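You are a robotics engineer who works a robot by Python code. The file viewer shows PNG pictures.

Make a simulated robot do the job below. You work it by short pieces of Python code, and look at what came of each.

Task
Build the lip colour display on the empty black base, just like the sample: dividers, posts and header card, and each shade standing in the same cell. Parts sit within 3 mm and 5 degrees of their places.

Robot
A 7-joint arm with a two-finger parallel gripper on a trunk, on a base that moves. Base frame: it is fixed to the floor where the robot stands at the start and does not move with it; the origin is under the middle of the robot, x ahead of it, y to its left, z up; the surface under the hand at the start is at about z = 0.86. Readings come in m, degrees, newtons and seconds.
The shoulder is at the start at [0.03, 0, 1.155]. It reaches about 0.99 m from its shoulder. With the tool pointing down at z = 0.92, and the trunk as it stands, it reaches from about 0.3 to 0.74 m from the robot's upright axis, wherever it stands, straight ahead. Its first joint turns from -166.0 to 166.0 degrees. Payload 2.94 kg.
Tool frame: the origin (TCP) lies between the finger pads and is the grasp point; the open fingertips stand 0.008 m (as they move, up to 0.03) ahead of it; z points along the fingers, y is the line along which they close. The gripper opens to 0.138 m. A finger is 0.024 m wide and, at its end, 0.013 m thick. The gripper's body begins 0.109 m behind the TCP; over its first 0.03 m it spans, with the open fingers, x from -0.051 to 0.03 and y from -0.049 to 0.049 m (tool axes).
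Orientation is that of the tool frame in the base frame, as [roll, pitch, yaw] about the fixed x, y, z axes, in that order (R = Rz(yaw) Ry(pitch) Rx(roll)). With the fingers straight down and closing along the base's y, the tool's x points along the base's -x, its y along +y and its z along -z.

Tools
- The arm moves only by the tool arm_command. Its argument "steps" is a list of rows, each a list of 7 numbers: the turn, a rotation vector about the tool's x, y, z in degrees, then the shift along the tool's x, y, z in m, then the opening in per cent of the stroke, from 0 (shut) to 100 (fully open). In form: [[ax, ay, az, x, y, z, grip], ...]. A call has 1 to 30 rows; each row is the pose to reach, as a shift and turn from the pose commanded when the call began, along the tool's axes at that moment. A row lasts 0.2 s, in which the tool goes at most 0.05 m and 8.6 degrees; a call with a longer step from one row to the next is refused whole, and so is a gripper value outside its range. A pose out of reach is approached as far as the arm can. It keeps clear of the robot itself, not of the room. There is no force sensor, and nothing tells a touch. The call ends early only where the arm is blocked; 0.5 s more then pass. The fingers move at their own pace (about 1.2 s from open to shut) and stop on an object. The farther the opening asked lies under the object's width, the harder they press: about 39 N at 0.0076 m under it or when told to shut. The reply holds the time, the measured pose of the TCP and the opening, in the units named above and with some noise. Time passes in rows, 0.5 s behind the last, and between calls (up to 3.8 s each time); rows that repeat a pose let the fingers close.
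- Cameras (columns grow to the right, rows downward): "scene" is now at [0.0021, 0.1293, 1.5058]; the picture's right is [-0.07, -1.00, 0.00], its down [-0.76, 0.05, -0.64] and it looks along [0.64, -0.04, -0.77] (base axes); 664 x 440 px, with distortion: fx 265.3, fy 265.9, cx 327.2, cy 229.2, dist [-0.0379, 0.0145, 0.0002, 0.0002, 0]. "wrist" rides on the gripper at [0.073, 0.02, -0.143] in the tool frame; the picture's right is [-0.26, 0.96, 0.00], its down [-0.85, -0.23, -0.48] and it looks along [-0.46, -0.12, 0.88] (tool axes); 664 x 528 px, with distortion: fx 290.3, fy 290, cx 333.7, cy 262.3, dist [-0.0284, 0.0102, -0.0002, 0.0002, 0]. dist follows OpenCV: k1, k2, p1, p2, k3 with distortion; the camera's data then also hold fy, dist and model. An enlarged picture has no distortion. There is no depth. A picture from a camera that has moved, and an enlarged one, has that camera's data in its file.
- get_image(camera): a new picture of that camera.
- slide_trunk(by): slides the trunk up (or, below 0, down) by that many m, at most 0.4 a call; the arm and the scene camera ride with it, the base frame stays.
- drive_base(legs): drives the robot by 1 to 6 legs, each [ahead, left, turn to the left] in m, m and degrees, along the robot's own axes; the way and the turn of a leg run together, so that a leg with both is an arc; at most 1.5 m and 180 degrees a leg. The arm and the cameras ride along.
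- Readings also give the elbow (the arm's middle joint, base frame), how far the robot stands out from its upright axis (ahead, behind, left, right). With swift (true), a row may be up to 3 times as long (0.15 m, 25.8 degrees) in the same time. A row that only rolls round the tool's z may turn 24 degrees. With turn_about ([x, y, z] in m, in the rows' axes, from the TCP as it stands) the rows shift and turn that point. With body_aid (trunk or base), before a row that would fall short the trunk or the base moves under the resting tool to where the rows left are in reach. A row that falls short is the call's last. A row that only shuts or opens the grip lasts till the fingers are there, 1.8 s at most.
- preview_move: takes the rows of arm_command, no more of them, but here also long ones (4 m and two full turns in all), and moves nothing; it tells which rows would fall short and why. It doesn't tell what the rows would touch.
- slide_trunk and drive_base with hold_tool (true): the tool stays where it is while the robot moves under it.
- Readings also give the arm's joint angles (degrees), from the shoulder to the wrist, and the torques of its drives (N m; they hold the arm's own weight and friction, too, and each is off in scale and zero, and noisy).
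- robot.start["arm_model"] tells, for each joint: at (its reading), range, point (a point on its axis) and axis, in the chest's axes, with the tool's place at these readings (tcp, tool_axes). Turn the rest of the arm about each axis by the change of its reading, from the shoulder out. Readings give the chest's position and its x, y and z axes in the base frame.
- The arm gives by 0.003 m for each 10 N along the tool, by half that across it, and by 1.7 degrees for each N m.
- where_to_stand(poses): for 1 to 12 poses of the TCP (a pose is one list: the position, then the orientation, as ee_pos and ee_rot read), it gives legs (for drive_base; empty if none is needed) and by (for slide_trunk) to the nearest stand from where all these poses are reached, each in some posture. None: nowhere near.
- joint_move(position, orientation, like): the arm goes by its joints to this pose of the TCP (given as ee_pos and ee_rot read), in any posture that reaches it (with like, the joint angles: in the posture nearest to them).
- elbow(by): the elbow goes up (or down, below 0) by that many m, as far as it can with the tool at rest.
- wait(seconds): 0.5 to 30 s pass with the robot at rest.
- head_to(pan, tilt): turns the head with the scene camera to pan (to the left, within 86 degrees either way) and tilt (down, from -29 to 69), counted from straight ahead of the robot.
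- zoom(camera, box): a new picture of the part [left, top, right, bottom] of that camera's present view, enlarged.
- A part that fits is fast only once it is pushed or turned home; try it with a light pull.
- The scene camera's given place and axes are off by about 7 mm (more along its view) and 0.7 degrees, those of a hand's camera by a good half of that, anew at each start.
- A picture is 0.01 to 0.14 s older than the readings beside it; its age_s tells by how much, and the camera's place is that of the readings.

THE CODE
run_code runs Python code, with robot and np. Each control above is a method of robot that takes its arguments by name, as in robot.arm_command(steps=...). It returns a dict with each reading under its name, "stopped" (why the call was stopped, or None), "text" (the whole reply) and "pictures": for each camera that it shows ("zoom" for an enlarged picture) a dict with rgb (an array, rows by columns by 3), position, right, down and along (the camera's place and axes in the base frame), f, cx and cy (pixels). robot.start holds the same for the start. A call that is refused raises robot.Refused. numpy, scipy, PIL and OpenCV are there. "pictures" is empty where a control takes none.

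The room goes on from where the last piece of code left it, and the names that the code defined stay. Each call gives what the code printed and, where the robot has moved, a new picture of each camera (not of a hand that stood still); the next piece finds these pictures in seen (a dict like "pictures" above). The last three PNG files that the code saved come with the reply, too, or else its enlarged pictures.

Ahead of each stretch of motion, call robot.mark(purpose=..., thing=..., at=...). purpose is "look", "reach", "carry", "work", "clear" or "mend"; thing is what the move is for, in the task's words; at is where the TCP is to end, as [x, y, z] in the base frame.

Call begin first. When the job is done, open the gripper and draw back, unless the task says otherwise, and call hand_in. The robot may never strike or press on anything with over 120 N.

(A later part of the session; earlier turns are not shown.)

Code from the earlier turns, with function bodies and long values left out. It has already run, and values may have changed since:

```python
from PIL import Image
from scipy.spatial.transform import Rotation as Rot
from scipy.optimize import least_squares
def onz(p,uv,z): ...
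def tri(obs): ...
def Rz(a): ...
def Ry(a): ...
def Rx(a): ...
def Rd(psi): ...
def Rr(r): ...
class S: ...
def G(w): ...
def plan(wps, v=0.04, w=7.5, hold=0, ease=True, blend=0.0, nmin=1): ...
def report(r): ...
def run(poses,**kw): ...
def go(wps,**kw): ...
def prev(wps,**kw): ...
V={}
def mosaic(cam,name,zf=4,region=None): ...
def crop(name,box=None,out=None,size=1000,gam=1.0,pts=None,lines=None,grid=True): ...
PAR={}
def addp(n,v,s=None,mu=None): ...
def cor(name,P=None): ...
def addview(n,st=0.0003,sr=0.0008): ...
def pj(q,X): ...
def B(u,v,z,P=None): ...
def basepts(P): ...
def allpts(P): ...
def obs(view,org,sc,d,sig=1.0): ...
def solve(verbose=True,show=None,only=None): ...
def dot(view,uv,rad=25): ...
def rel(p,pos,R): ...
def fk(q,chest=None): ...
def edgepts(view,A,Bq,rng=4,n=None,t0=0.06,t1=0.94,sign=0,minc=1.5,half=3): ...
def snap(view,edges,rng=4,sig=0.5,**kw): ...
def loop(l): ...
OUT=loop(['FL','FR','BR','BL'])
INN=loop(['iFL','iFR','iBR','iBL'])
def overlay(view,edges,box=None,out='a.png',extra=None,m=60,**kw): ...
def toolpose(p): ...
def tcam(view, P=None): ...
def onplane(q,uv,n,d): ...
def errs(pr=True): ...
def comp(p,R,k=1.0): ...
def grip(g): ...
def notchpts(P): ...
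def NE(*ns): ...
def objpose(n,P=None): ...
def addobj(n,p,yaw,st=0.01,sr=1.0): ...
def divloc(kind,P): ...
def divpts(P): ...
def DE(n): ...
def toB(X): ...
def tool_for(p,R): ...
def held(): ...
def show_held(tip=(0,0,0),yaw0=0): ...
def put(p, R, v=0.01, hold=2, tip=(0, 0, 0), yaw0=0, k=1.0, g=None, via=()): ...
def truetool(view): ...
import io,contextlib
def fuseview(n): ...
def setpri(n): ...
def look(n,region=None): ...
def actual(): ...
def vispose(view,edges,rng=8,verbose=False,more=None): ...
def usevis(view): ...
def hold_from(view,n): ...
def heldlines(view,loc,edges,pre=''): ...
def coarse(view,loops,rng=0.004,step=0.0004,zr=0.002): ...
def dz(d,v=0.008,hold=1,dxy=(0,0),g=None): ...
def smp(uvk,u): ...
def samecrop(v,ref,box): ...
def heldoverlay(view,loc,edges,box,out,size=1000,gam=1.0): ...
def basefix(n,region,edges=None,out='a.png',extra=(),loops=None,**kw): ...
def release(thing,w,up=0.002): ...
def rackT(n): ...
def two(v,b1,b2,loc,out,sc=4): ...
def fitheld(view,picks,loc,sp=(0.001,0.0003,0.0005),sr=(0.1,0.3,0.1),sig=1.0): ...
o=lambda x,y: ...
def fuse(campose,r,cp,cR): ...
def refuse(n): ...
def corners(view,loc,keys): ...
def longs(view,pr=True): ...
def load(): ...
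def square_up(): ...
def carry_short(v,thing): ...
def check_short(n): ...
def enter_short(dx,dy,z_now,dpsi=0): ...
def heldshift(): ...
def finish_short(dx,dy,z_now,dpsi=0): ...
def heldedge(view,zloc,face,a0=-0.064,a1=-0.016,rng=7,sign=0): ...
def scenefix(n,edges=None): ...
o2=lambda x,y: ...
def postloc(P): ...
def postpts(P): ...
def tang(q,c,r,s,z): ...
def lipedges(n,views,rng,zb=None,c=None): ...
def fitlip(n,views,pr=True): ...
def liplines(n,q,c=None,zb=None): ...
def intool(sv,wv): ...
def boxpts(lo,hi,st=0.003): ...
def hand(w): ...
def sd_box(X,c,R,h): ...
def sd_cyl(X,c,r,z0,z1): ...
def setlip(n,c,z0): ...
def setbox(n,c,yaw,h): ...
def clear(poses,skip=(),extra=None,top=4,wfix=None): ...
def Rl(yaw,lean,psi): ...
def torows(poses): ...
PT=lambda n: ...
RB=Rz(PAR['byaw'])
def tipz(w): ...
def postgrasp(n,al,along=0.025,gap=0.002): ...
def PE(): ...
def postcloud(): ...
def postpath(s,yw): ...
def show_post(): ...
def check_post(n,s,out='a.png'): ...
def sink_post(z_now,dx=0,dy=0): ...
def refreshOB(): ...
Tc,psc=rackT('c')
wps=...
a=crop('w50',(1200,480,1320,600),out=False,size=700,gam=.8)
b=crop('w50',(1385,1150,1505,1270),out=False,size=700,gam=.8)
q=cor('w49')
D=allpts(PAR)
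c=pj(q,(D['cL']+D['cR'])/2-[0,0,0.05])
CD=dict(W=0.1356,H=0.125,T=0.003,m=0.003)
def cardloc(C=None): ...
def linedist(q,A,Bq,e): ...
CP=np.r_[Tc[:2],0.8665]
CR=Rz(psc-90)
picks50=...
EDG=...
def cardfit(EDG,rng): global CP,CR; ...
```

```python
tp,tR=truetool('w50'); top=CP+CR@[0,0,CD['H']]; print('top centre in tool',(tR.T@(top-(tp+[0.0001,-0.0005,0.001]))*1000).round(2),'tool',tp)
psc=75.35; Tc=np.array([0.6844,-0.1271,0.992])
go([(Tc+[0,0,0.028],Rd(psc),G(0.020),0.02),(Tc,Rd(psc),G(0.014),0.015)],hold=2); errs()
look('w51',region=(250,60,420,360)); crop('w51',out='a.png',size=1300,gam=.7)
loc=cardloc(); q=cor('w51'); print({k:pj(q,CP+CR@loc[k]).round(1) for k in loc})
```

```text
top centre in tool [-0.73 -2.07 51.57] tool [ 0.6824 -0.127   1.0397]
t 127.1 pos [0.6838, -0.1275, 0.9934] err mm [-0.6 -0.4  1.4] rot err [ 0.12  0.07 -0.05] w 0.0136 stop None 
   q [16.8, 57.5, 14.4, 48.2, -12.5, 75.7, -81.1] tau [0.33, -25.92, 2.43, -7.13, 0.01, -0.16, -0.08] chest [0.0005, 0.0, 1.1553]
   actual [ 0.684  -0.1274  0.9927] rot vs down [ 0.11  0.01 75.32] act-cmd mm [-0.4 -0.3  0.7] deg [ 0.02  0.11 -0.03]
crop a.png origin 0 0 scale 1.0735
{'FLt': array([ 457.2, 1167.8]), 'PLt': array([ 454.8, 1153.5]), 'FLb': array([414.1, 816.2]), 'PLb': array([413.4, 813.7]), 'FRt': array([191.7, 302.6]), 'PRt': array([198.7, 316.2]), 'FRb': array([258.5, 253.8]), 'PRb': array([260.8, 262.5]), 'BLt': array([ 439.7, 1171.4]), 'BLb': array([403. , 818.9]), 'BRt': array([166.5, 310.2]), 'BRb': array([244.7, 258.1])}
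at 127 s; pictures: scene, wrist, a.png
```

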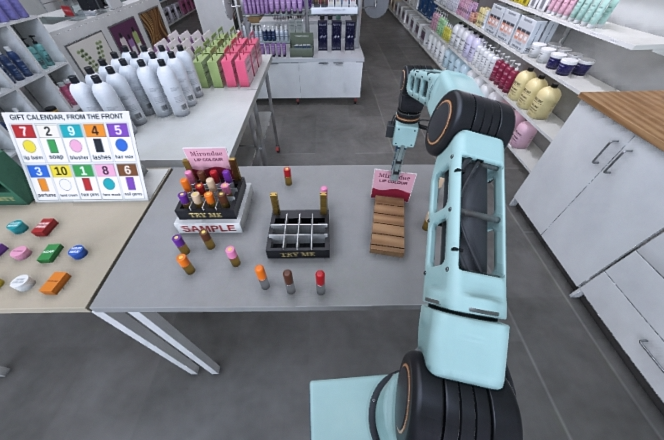

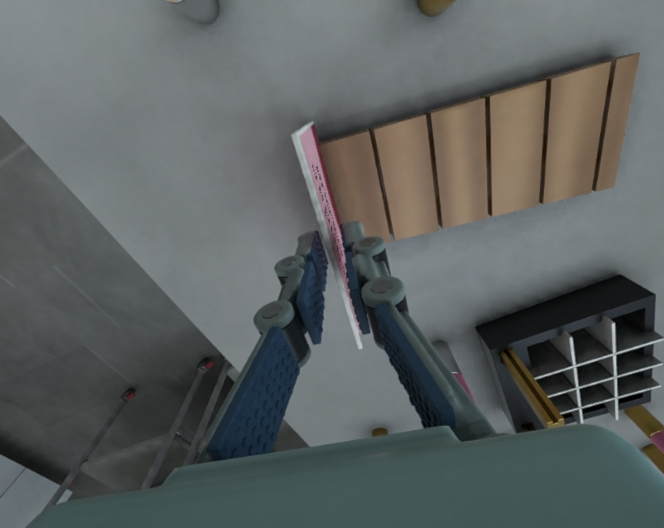

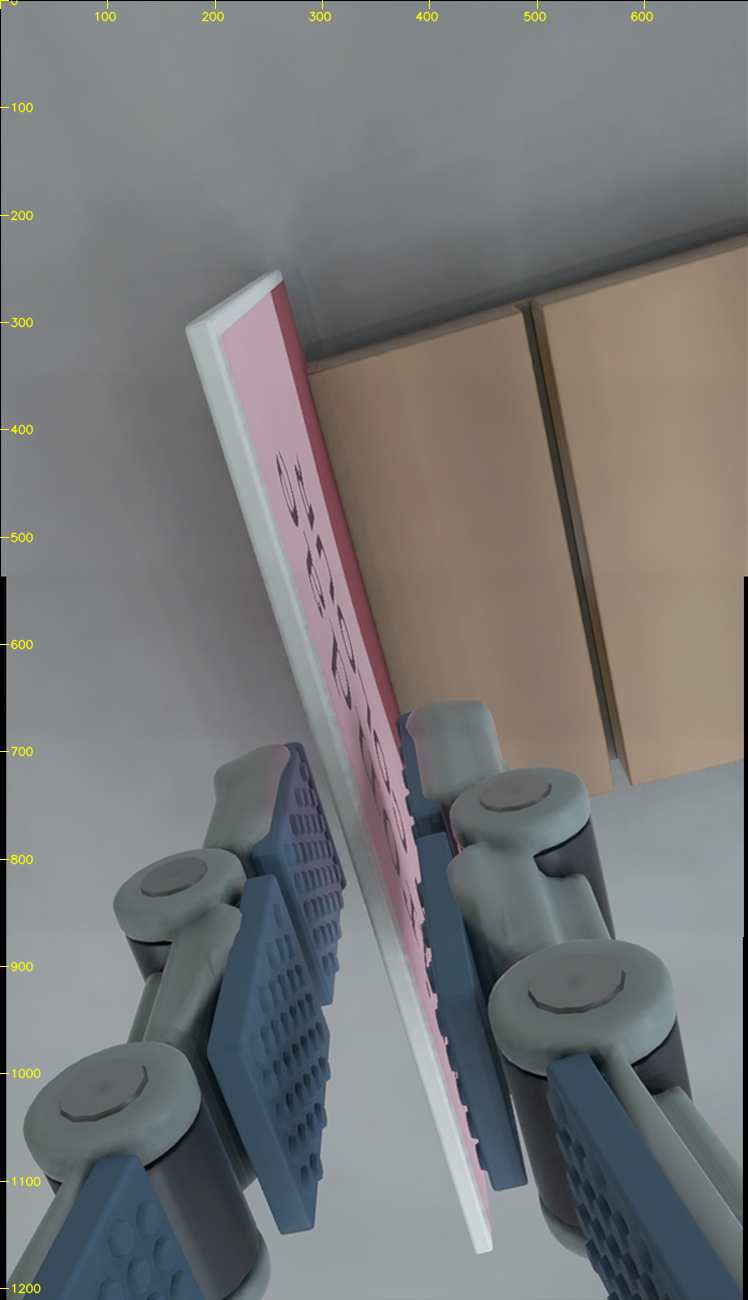

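```python
p0=S.p.copy(); S.hR=S.R.T@CR; S.hp=S.R.T@(CP-p0)
print('held',S.hp*1000,Rot.from_matrix(S.hR).as_euler('xyz',degrees=True))
S.hR=Rd(90).T@np.eye(3); S.hp=np.array([-0.0003,0,0.1272])
XC=S.hp+boxpts((-.0015,-.0684,0),(.0015,.0684,.125),.003)@S.hR.T
hov,hR_=tool_for(B(PAR['su'],0,PAR['bz']+0.082+0.006),RB); print(hov)
wps=[(p0+[0,0,0.036],S.R,0,0.012),(p0+[-0.008,0.006,0.075],Rd(76),0,0.03),(np.array([0.640,-0.04,1.128]),Rd(81),0),(np.array([hov[0]+0.004,0.12,1.134]),hR_,0),(hov+[0,-0.003,0.009],hR_,0,0.03),(hov,hR_,0,0.008)]
P=plan(wps,hold=3); print(len(P)); clear(P[4:],skip=('card',),extra=XC,top=6); prev(wps)
print(Rot.from_matrix(RB).as_euler('xyz',degrees=True))
```

```text
held [ -0.0274  -0.2784 127.1631] [-179.9222   -0.0409  -90.0414]
[0.6045 0.187  1.1166]
19
clear mm: [(('held', 'postL'), 6.0, 11), (('held', 'postR'), 6.0, 11), (('held', 'rack'), 53.2, 0), (('held', 'pinkS'), 56.2, 5), (('held', 'S0'), 76.5, 11), (('held', 'S1'), 76.5, 11)]
every row is in reach
[ 0.      0.     -3.3228]
at 127 s; pictures: scene, wrist
```

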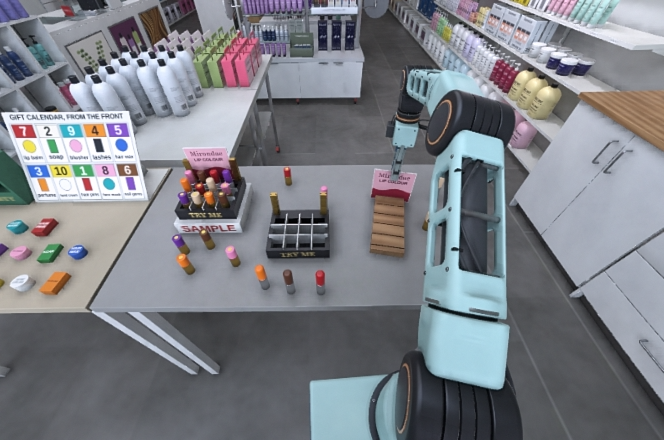

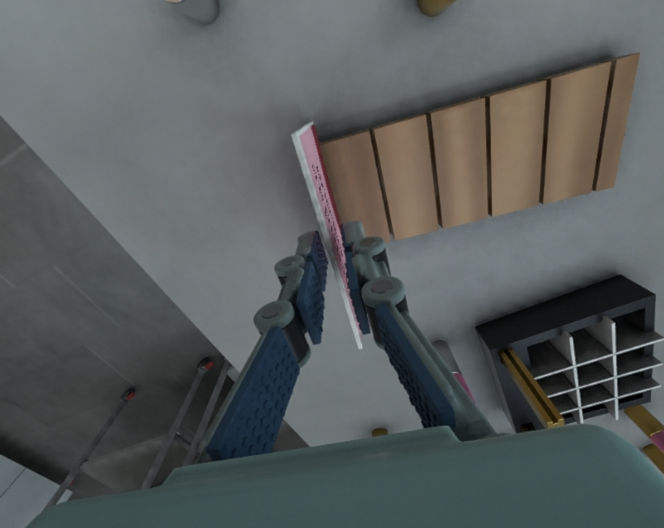

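```python
grip(0)
robot.mark(purpose='carry',thing='header card',at=(hov-[0,0,0.088]).tolist())
wps=wps[:3]+[(np.array([hov[0]+0.003,0.12,1.135]),hR_,0),(hov+[0,-0.003,0.011],hR_,0,0.03),(hov+[0,0,0.003],hR_,0,0.008)]
go(wps,hold=3); errs()
look('w52'); crop('w52',out='a.png',size=1300,gam=.7)
mosaic('scene','s52',zf=6,region=(245,100,355,263)); crop('s52',out='c.png',size=1200)
```

```text
t 127.9 pos [0.6838, -0.1275, 0.9933] err mm [-0.6 -0.4  1.3] rot err [ 0.12  0.07 -0.05] w 0.0028 stop None 
   q [16.8, 57.5, 14.4, 48.2, -12.5, 75.7, -81.1] tau [0.1, -25.37, 2.41, -7.63, 0.03, -0.1, -0.06] chest [0.0005, 0.0, 1.1553]
t 131.8 pos [0.6055, 0.1859, 1.1207] err mm [ 1.  -1.1  1.1] rot err [-0.01 -0.1  -0.28] w 0.0028 stop None 
   q [-7.6, 40.0, 20.0, 60.2, -12.9, 81.6, -61.5] tau [0.06, -22.34, 2.66, -7.55, -0.03, -0.13, -0.05] chest [0.0005, 0.0, 1.1553]
   actual [0.6049 0.1867 1.1195] rot vs down [-0.07  0.03 86.5 ] act-cmd mm [ 0.4 -0.3 -0.1] deg [-0.04 -0.07 -0.17]
crop a.png origin 0 0 scale 0.4795
crop c.png origin 0 0 scale 1.217
at 132 s; pictures: scene, wrist, a.png, c.png
```

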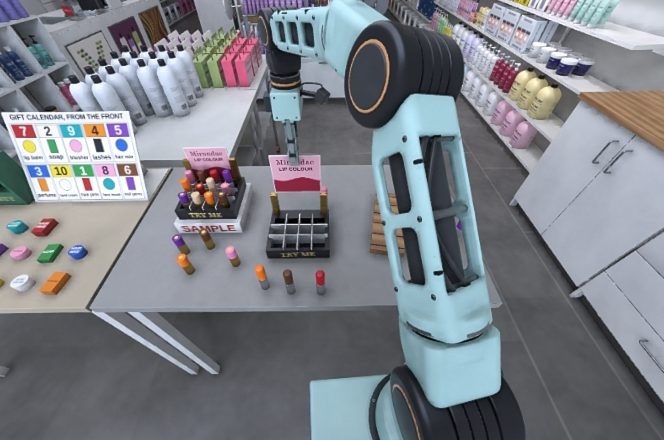

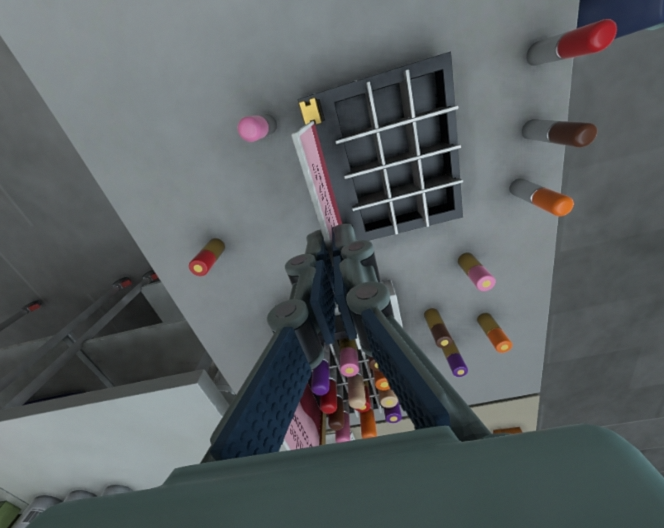

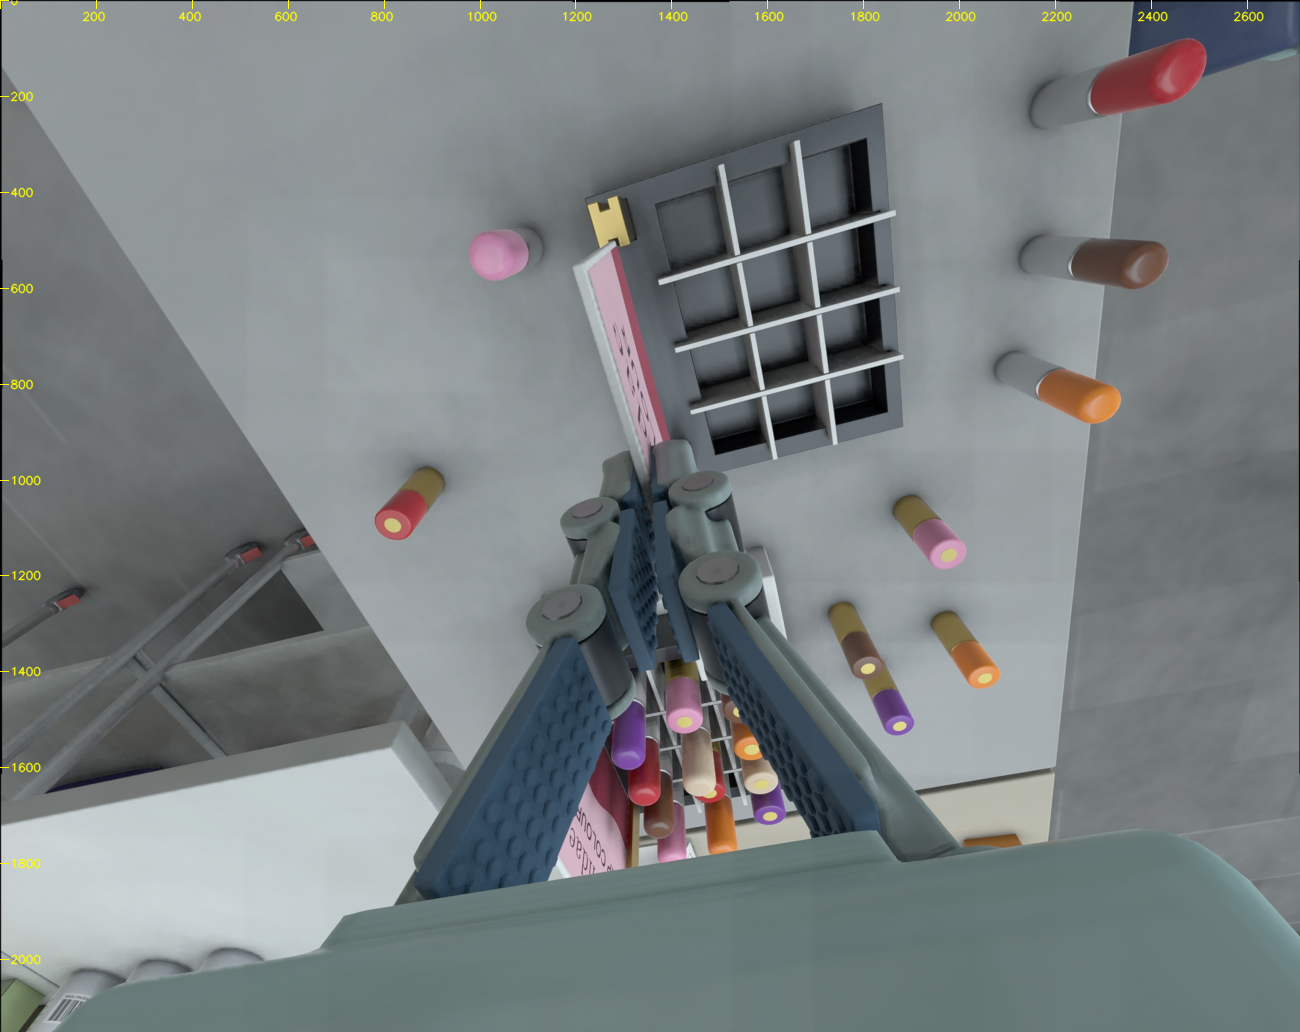

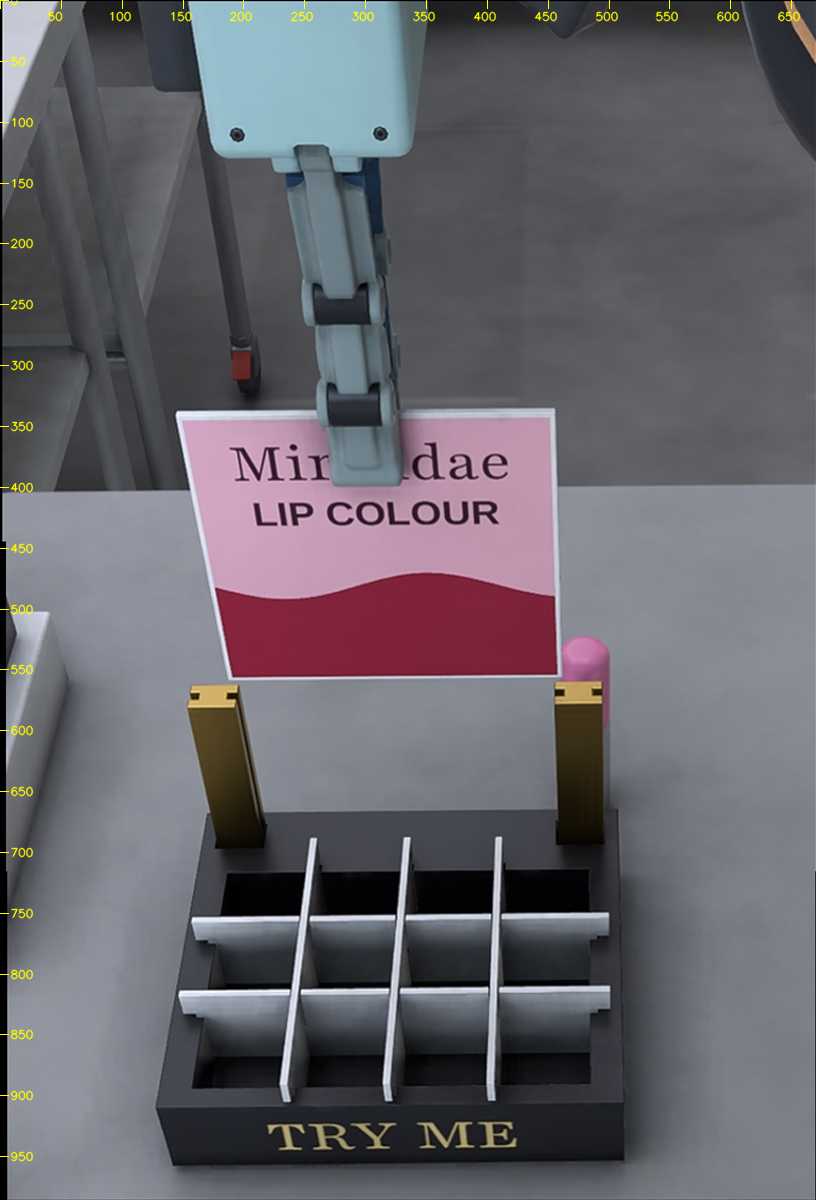

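```python
def stack(cam,box,name,n=4):
    ps=[robot.zoom(camera=cam,box=list(box))['pictures']['zoom'] for _ in range(n)]
    p=ps[0]; rgb=np.mean([np.asarray(a['rgb']).astype(np.float32) for a in ps],0).round().astype(np.uint8)
    V[name]=dict(rgb=rgb,position=np.array(p['position']),right=p['right'],down=p['down'],along=p['along'],f=p['f'],cx=p['cx'],cy=p['cy'],cam=cam,r={k:v for k,v in S.last.items() if k!='pictures'},cp=S.p.copy(),cR=S.R.copy())
    return V[name]
z=stack('wrist',(280,85,346,138),'z52'); print(z['f'],z['cx'],z['cy'],z['rgb'].shape)
crop('z52',out='a.png',size=1200,gam=.8)
z=stack('scene',(264,176,334,222),'y52'); print(z['f'],z['cx'],z['cy'],z['rgb'].shape)
a=crop('y52',(50,110,170,210),out=False,size=720,gam=.8); b=crop('y52',(500,110,620,210),out=False,size=720,gam=.8); Image.fromarray(np.hstack([a,b])).save('b.png')
```

```text
2802.5 533.8 1730.3 (524, 664, 3)
crop a.png origin 0 0 scale 1.8072
2510.4 599.8 506.4 (441, 664, 3)
crop False origin 50 110 scale 6.0
crop False origin 500 110 scale 6.0
at 132 s; pictures: a.png, b.png
```

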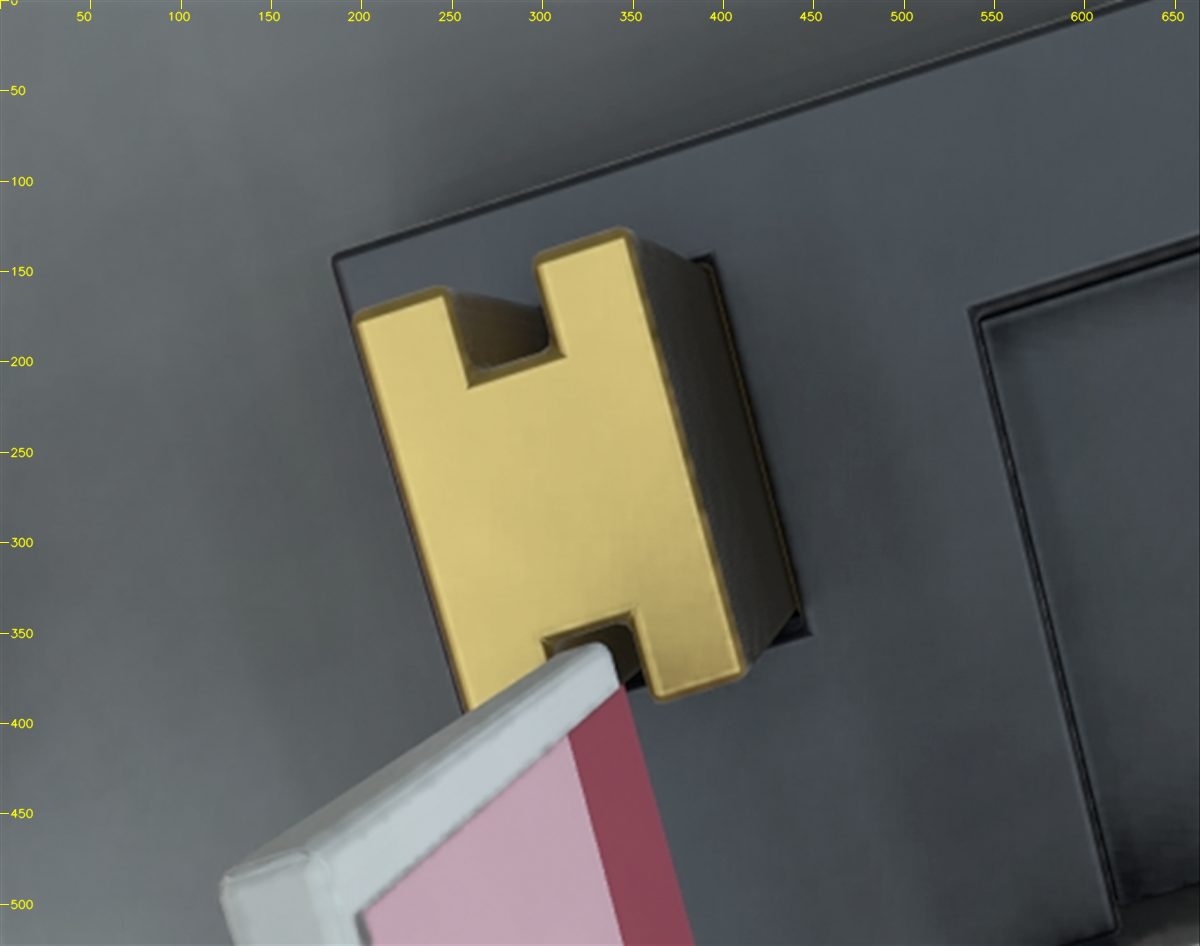

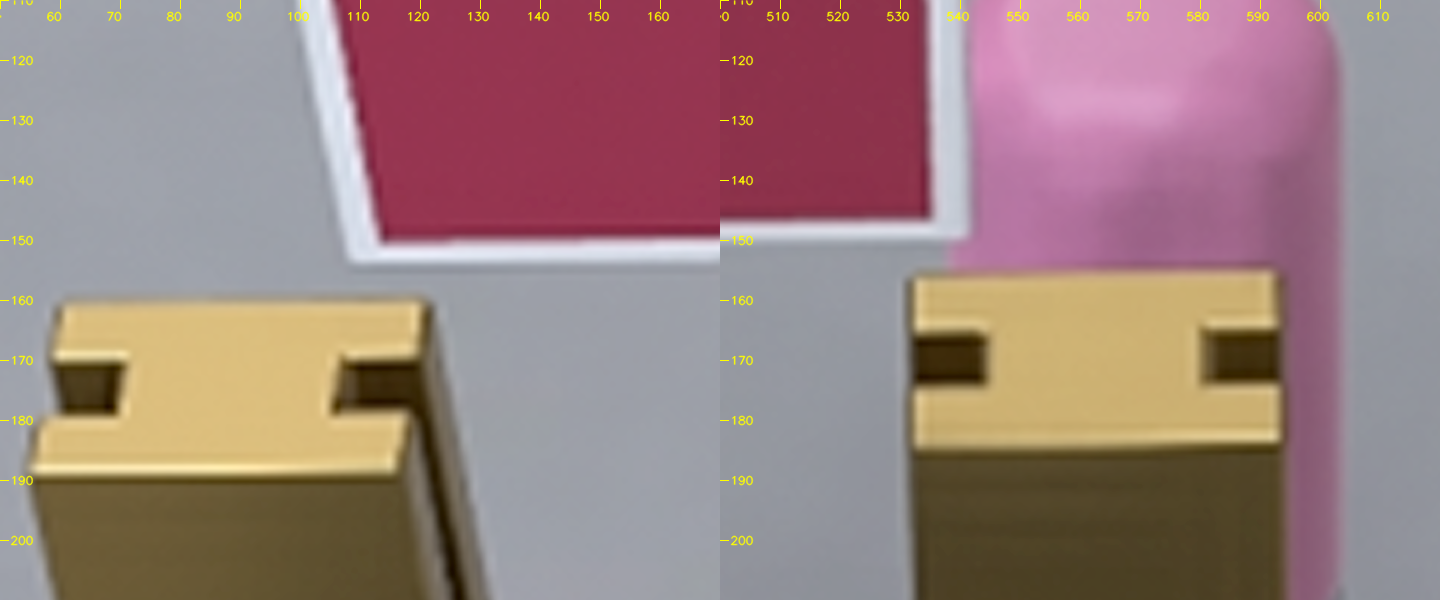

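```python
vispose('w52',OUT+INN,rng=6); usevis('w52')
def sub(name,parent):
    q=cor(parent); p=V[name]; k=q['f']/V[parent]['f']; return dict(q,rgb=p['rgb'],f=p['f']*k,cx=p['cx'],cy=p['cy'])
zt=PAR['bz']+0.082
qw=sub('z52','w52'); qs=cor('y52')
mm=lambda X:(toB(X)*1000).round(2)
print('post R top (wrist)')
for n,uv in dict(gf=(349,343.5),gb=(304.5,357),gf_bevel=(351,336),gb_bevel=(297,352),outF=(349,124.5),outB=(192,172),inF=(415,375),og_b=(263,204),og_f=(306,191.5)).items(): print(n,mm(onz(qw,uv,zt)))
zc=S.ap[2]-0.1272
print('card z',(zc-zt)*1000,'corner',mm(onz(qw,(337,352.5),zc)),'print corner',mm(onz(qw,(346,379),zc+0.002)))
print('scene')
for n,uv in dict(Lgf=(113,178.5),Lgb=(114,170.2),Lbot=(106.3,174.3),Lfront=(86,189.4),Lback=(90,160),Rgf=(538,174.3),Rgb=(538,165.3),Rbot=(544.3,170),Rfront=(563,184.6),Rback=(563,155.3)).items(): print(n,mm(onz(qs,uv,zt)))
for n,uv in dict(cL=(108,153.9),cR=(541.8,150)).items(): print(n,mm(onz(qs,uv,zc)))
# card's bottom edge and top edge directions in the wrist view
q=cor('w52'); p,R=held(); loc=cardloc()
for a,b,t1,z in (('FRb','FLb',.75,zc),('BRt','BLt',.38,zc+.1245)):
    e=edgepts('w52',pj(q,p+R@loc[a]),pj(q,p+R@loc[b]),rng=9,t1=t1); X=[toB(onz(q,u,z))*1000 for u in e]; print(a,np.round(X,2),'slope deg',np.degrees(np.arctan2(-(X[1]-X[0])[0],(X[1]-X[0])[1])).round(2))
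```

```text
7 edges rms edges 1.295299123118413
  prior w6_tz 0.00093 2.3
  prior w32_tx 0.00113 2.8
  prior w38_tx 0.00095 2.4
  prior w43_tx -0.00086 -2.2
  prior w43_tz 0.00125 3.1
  prior w46_tx 0.00084 2.1
  prior w46_tz -0.00104 -2.6
  prior w47_tz -0.0013 -3.3
w52_tx -0.0006±0.0003; w52_ty 0.0002±0.0003; w52_tz -0.0005±0.0003
   vision [0.6043 0.1868 1.119 ] act-cmd mm [-0.2 -0.1 -0.6] deg [-0.02 -0.11 -0.18]
post R top (wrist)
gf [ 78.42 -69.39  82.  ]
gb [ 82.52 -69.41  82.  ]
gf_bevel [ 78.08 -69.91  82.  ]
gb_bevel [ 83.03 -69.96  82.  ]
outF [ 73.49 -85.36  82.  ]
outB [ 87.5  -85.54  82.  ]
inF [ 73.54 -65.46  82.  ]
og_b [ 82.38 -81.64  82.  ]
og_f [ 78.53 -81.56  82.  ]
card z 8.417456926734236 corner [ 79.07 -69.17  90.42] print corner [ 78.79 -67.07  92.42]
scene
Lgf [78.76 66.15 82.  ]
Lgb [82.7  66.29 82.  ]
Lbot [80.79 68.5  82.  ]
Lfront [73.77 74.04 82.  ]
Lback [87.71 74.48 82.  ]
Rgf [ 78.53 -67.9   82.  ]
Rgb [ 82.81 -67.88  82.  ]
Rbot [ 80.54 -69.88  82.  ]
Rfront [ 73.54 -75.78  82.  ]
Rback [ 87.46 -75.81  82.  ]
cL [80.79 66.68 90.42]
cR [ 80.38 -69.27  90.42]
FRb [[ 79.09 -52.98  90.42]
 [ 79.3   12.37  90.42]] slope deg -0.19
BRt [[ 81.92 -59.23 214.92]
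 [ 81.93 -33.17 214.92]] slope deg -0.04
at 132 s; pictures: none, as the robot has not moved
```

```python
p0=S.p.copy(); R1=Rz(0.1)@S.R
d=RB@np.array([-0.0002,0.00075,0])
go([(p0+d+[0,0,-0.003],R1,0,0.003),(p0+d+[0,0,-0.0083],R1,0,0.003)],hold=2,ease=False); load()
def cardcheck(n):
    look('w'+n,region=(250,30,480,260)); 
    with contextlib.redirect_stdout(io.StringIO()): vispose('w'+n,OUT+INN,rng=6); usevis('w'+n)
    stack('wrist',(280,85,346,138),'z'+n); stack('scene',(264,176,334,222),'y'+n)
    crop('z'+n,(200,260,440,460),out='a.png',size=1080,gam=.8)
    a=crop('y'+n,(50,130,170,210),out=False,size=720,gam=.8); b=crop('y'+n,(500,130,620,210),out=False,size=720,gam=.8); Image.fromarray(np.hstack([a,b])).save('b.png')
cardcheck('53')
```

```text
t 132.9 pos [0.6045, 0.1882, 1.1122] err mm [0.2 0.5 0.9] rot err [-0.01 -0.1  -0.38] w 0.0028 stop None 
   q [-7.6, 40.3, 20.0, 61.1, -13.0, 80.5, -61.3] tau [0.13, -22.47, 2.79, -7.35, 0.03, -0.14, -0.1] chest [0.0005, 0.0, 1.1553]
   reports - cmd mm [0.6 0.8 1. ]
crop a.png origin 200 260 scale 4.5
crop False origin 50 130 scale 6.0
crop False origin 500 130 scale 6.0
at 133 s; pictures: scene, wrist, a.png, b.png
```

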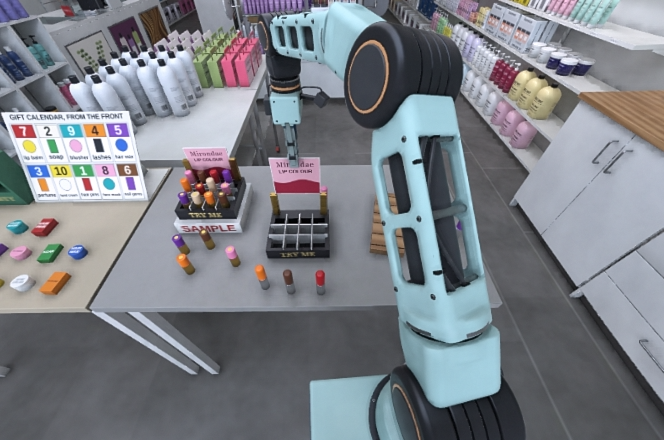

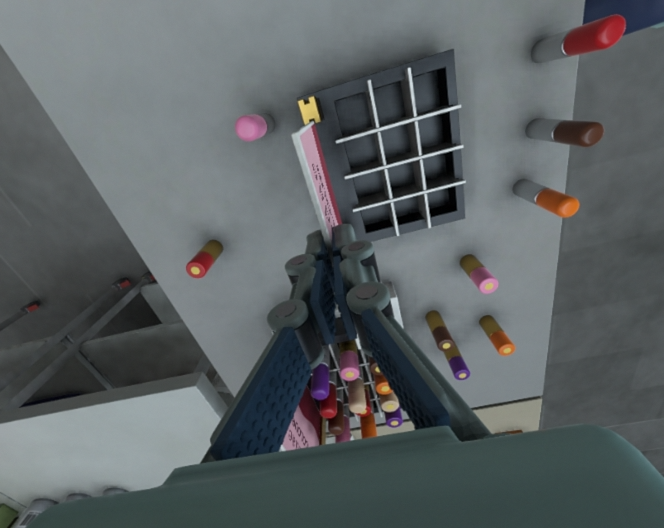

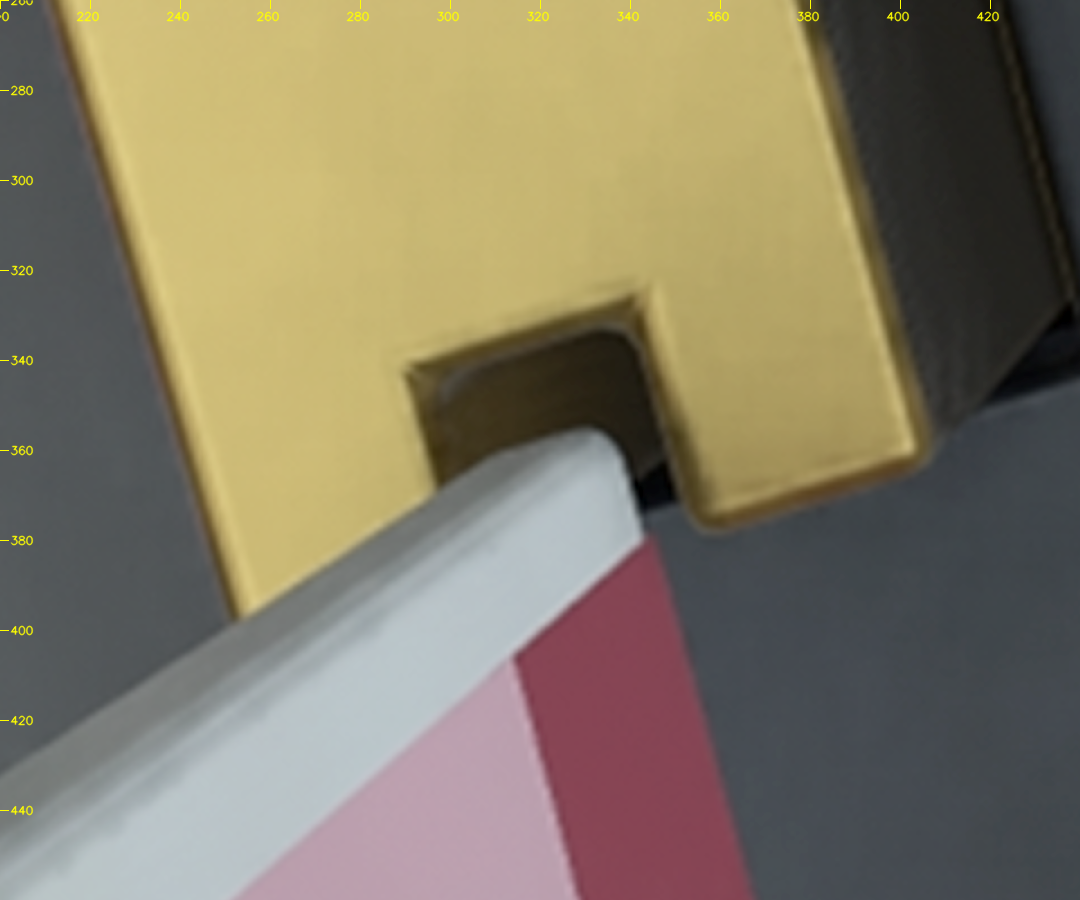

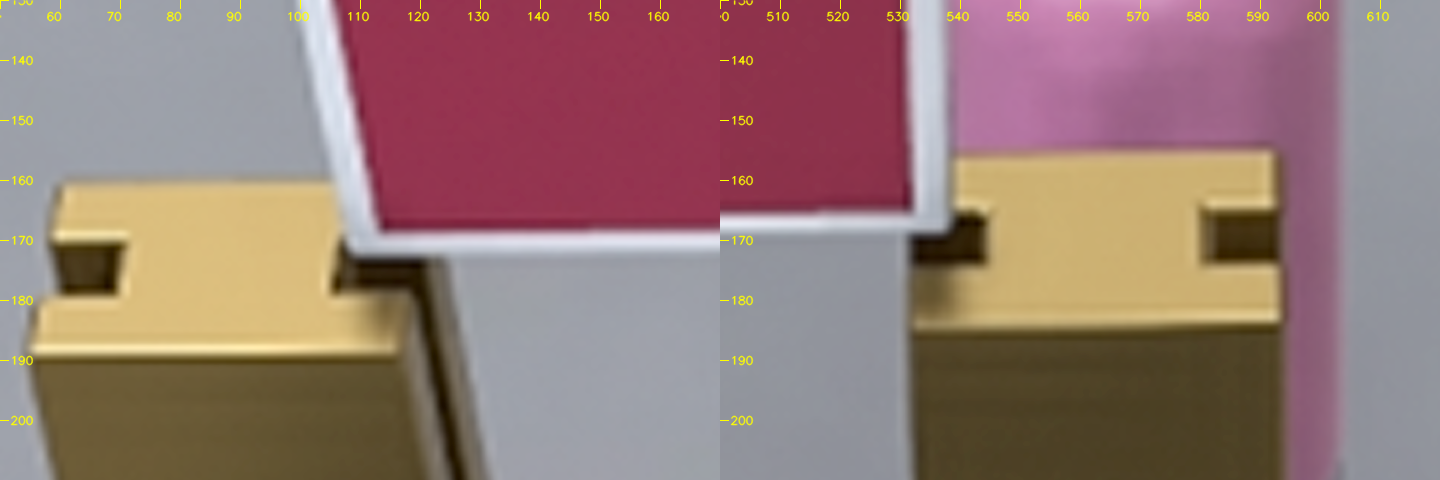

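```python
p0=S.p.copy()+RB@np.array([-0.00035,-0.0004,0])
go([(p0+[0,0,-0.0005],S.R,0,0.001),(p0+[0,0,-0.006],S.R,0,0.002)],hold=1,ease=False); e=load()
cardcheck('54')
```

```text
t 134.0 pos [0.6045, 0.1877, 1.1064] err mm [0.5 0.4 1.1] rot err [-0.01 -0.1  -0.38] w 0.0028 stop None 
   q [-7.4, 40.3, 19.9, 62.0, -13.0, 79.6, -61.3] tau [0.38, -21.86, 2.82, -7.48, 0.05, -0.19, -0.06] chest [0.0005, 0.0, 1.1553]
   reports - cmd mm [0.5 0.3 0.6]
crop a.png origin 200 260 scale 4.5
crop False origin 50 130 scale 6.0
crop False origin 500 130 scale 6.0
at 134 s; pictures: scene, wrist, a.png, b.png
```

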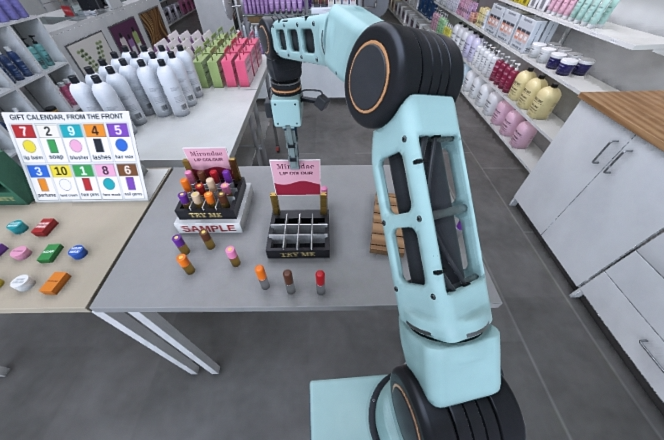

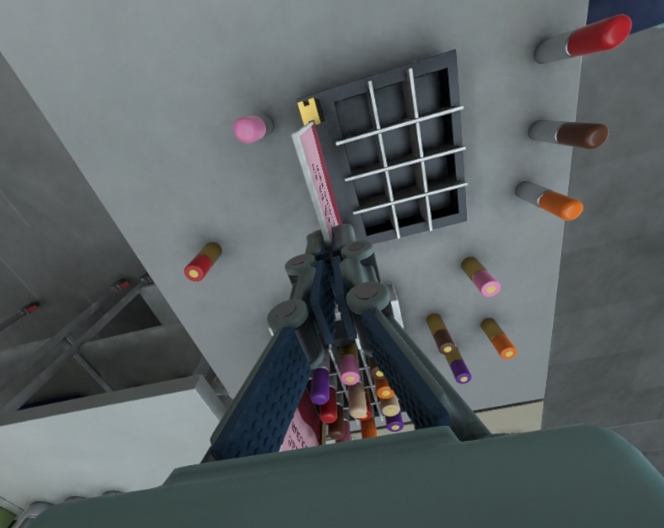

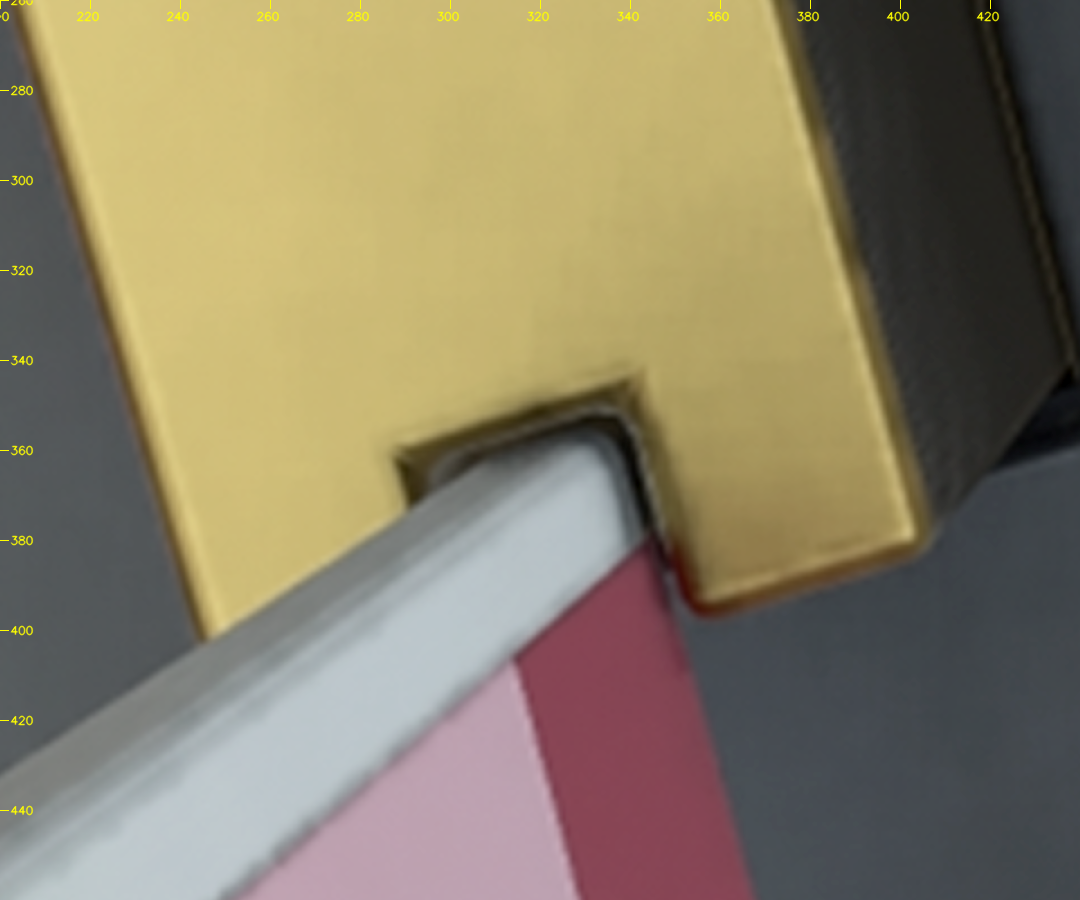

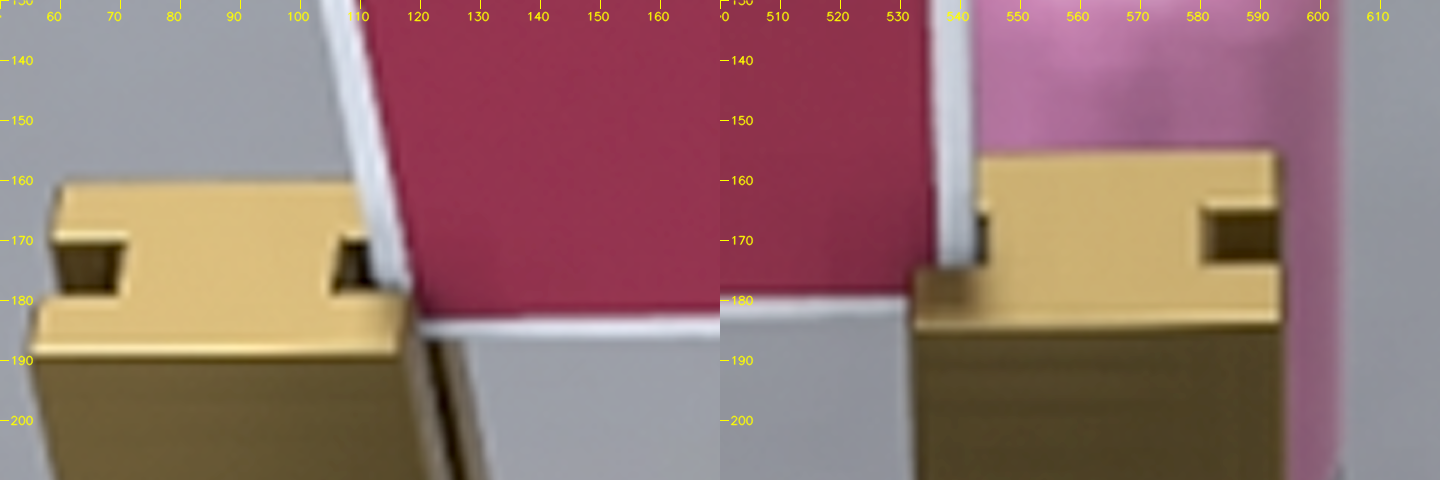

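```python
p0=S.p.copy()+RB@np.array([0,0.0002,0])
go([(p0+[0,0,-0.070],S.R,0,0.012),(p0+[0,0,-0.0792],S.R,0,0.004)],hold=2); e=load(); errs()
look('w55'); crop('w55',out='a.png',size=1300,gam=.7)
mosaic('scene','s55',zf=6,region=(160,135,355,263)); crop('s55',out='c.png',size=1400)
```

```text
t 136.5 pos [0.6044, 0.188, 1.0287] err mm [0.4 0.5 2.6] rot err [-0.01 -0.2  -0.28] w 0.0028 stop None 
   q [-7.2, 43.2, 19.1, 69.9, -14.0, 68.9, -60.1] tau [0.28, -19.88, 2.43, -6.13, -0.04, -0.15, -0.07] chest [0.0002, -0.0001, 1.1554]
   reports - cmd mm [0.2 1.  2.6]
   actual [0.6042 0.1886 1.0287] rot vs down [-0.22  0.03 86.48] act-cmd mm [0.2 1.  2.6] deg [-0.05 -0.22 -0.29]
crop a.png origin 0 0 scale 0.4795
crop c.png origin 0 0 scale 1.1814
at 137 s; pictures: scene, wrist, a.png, c.png
```

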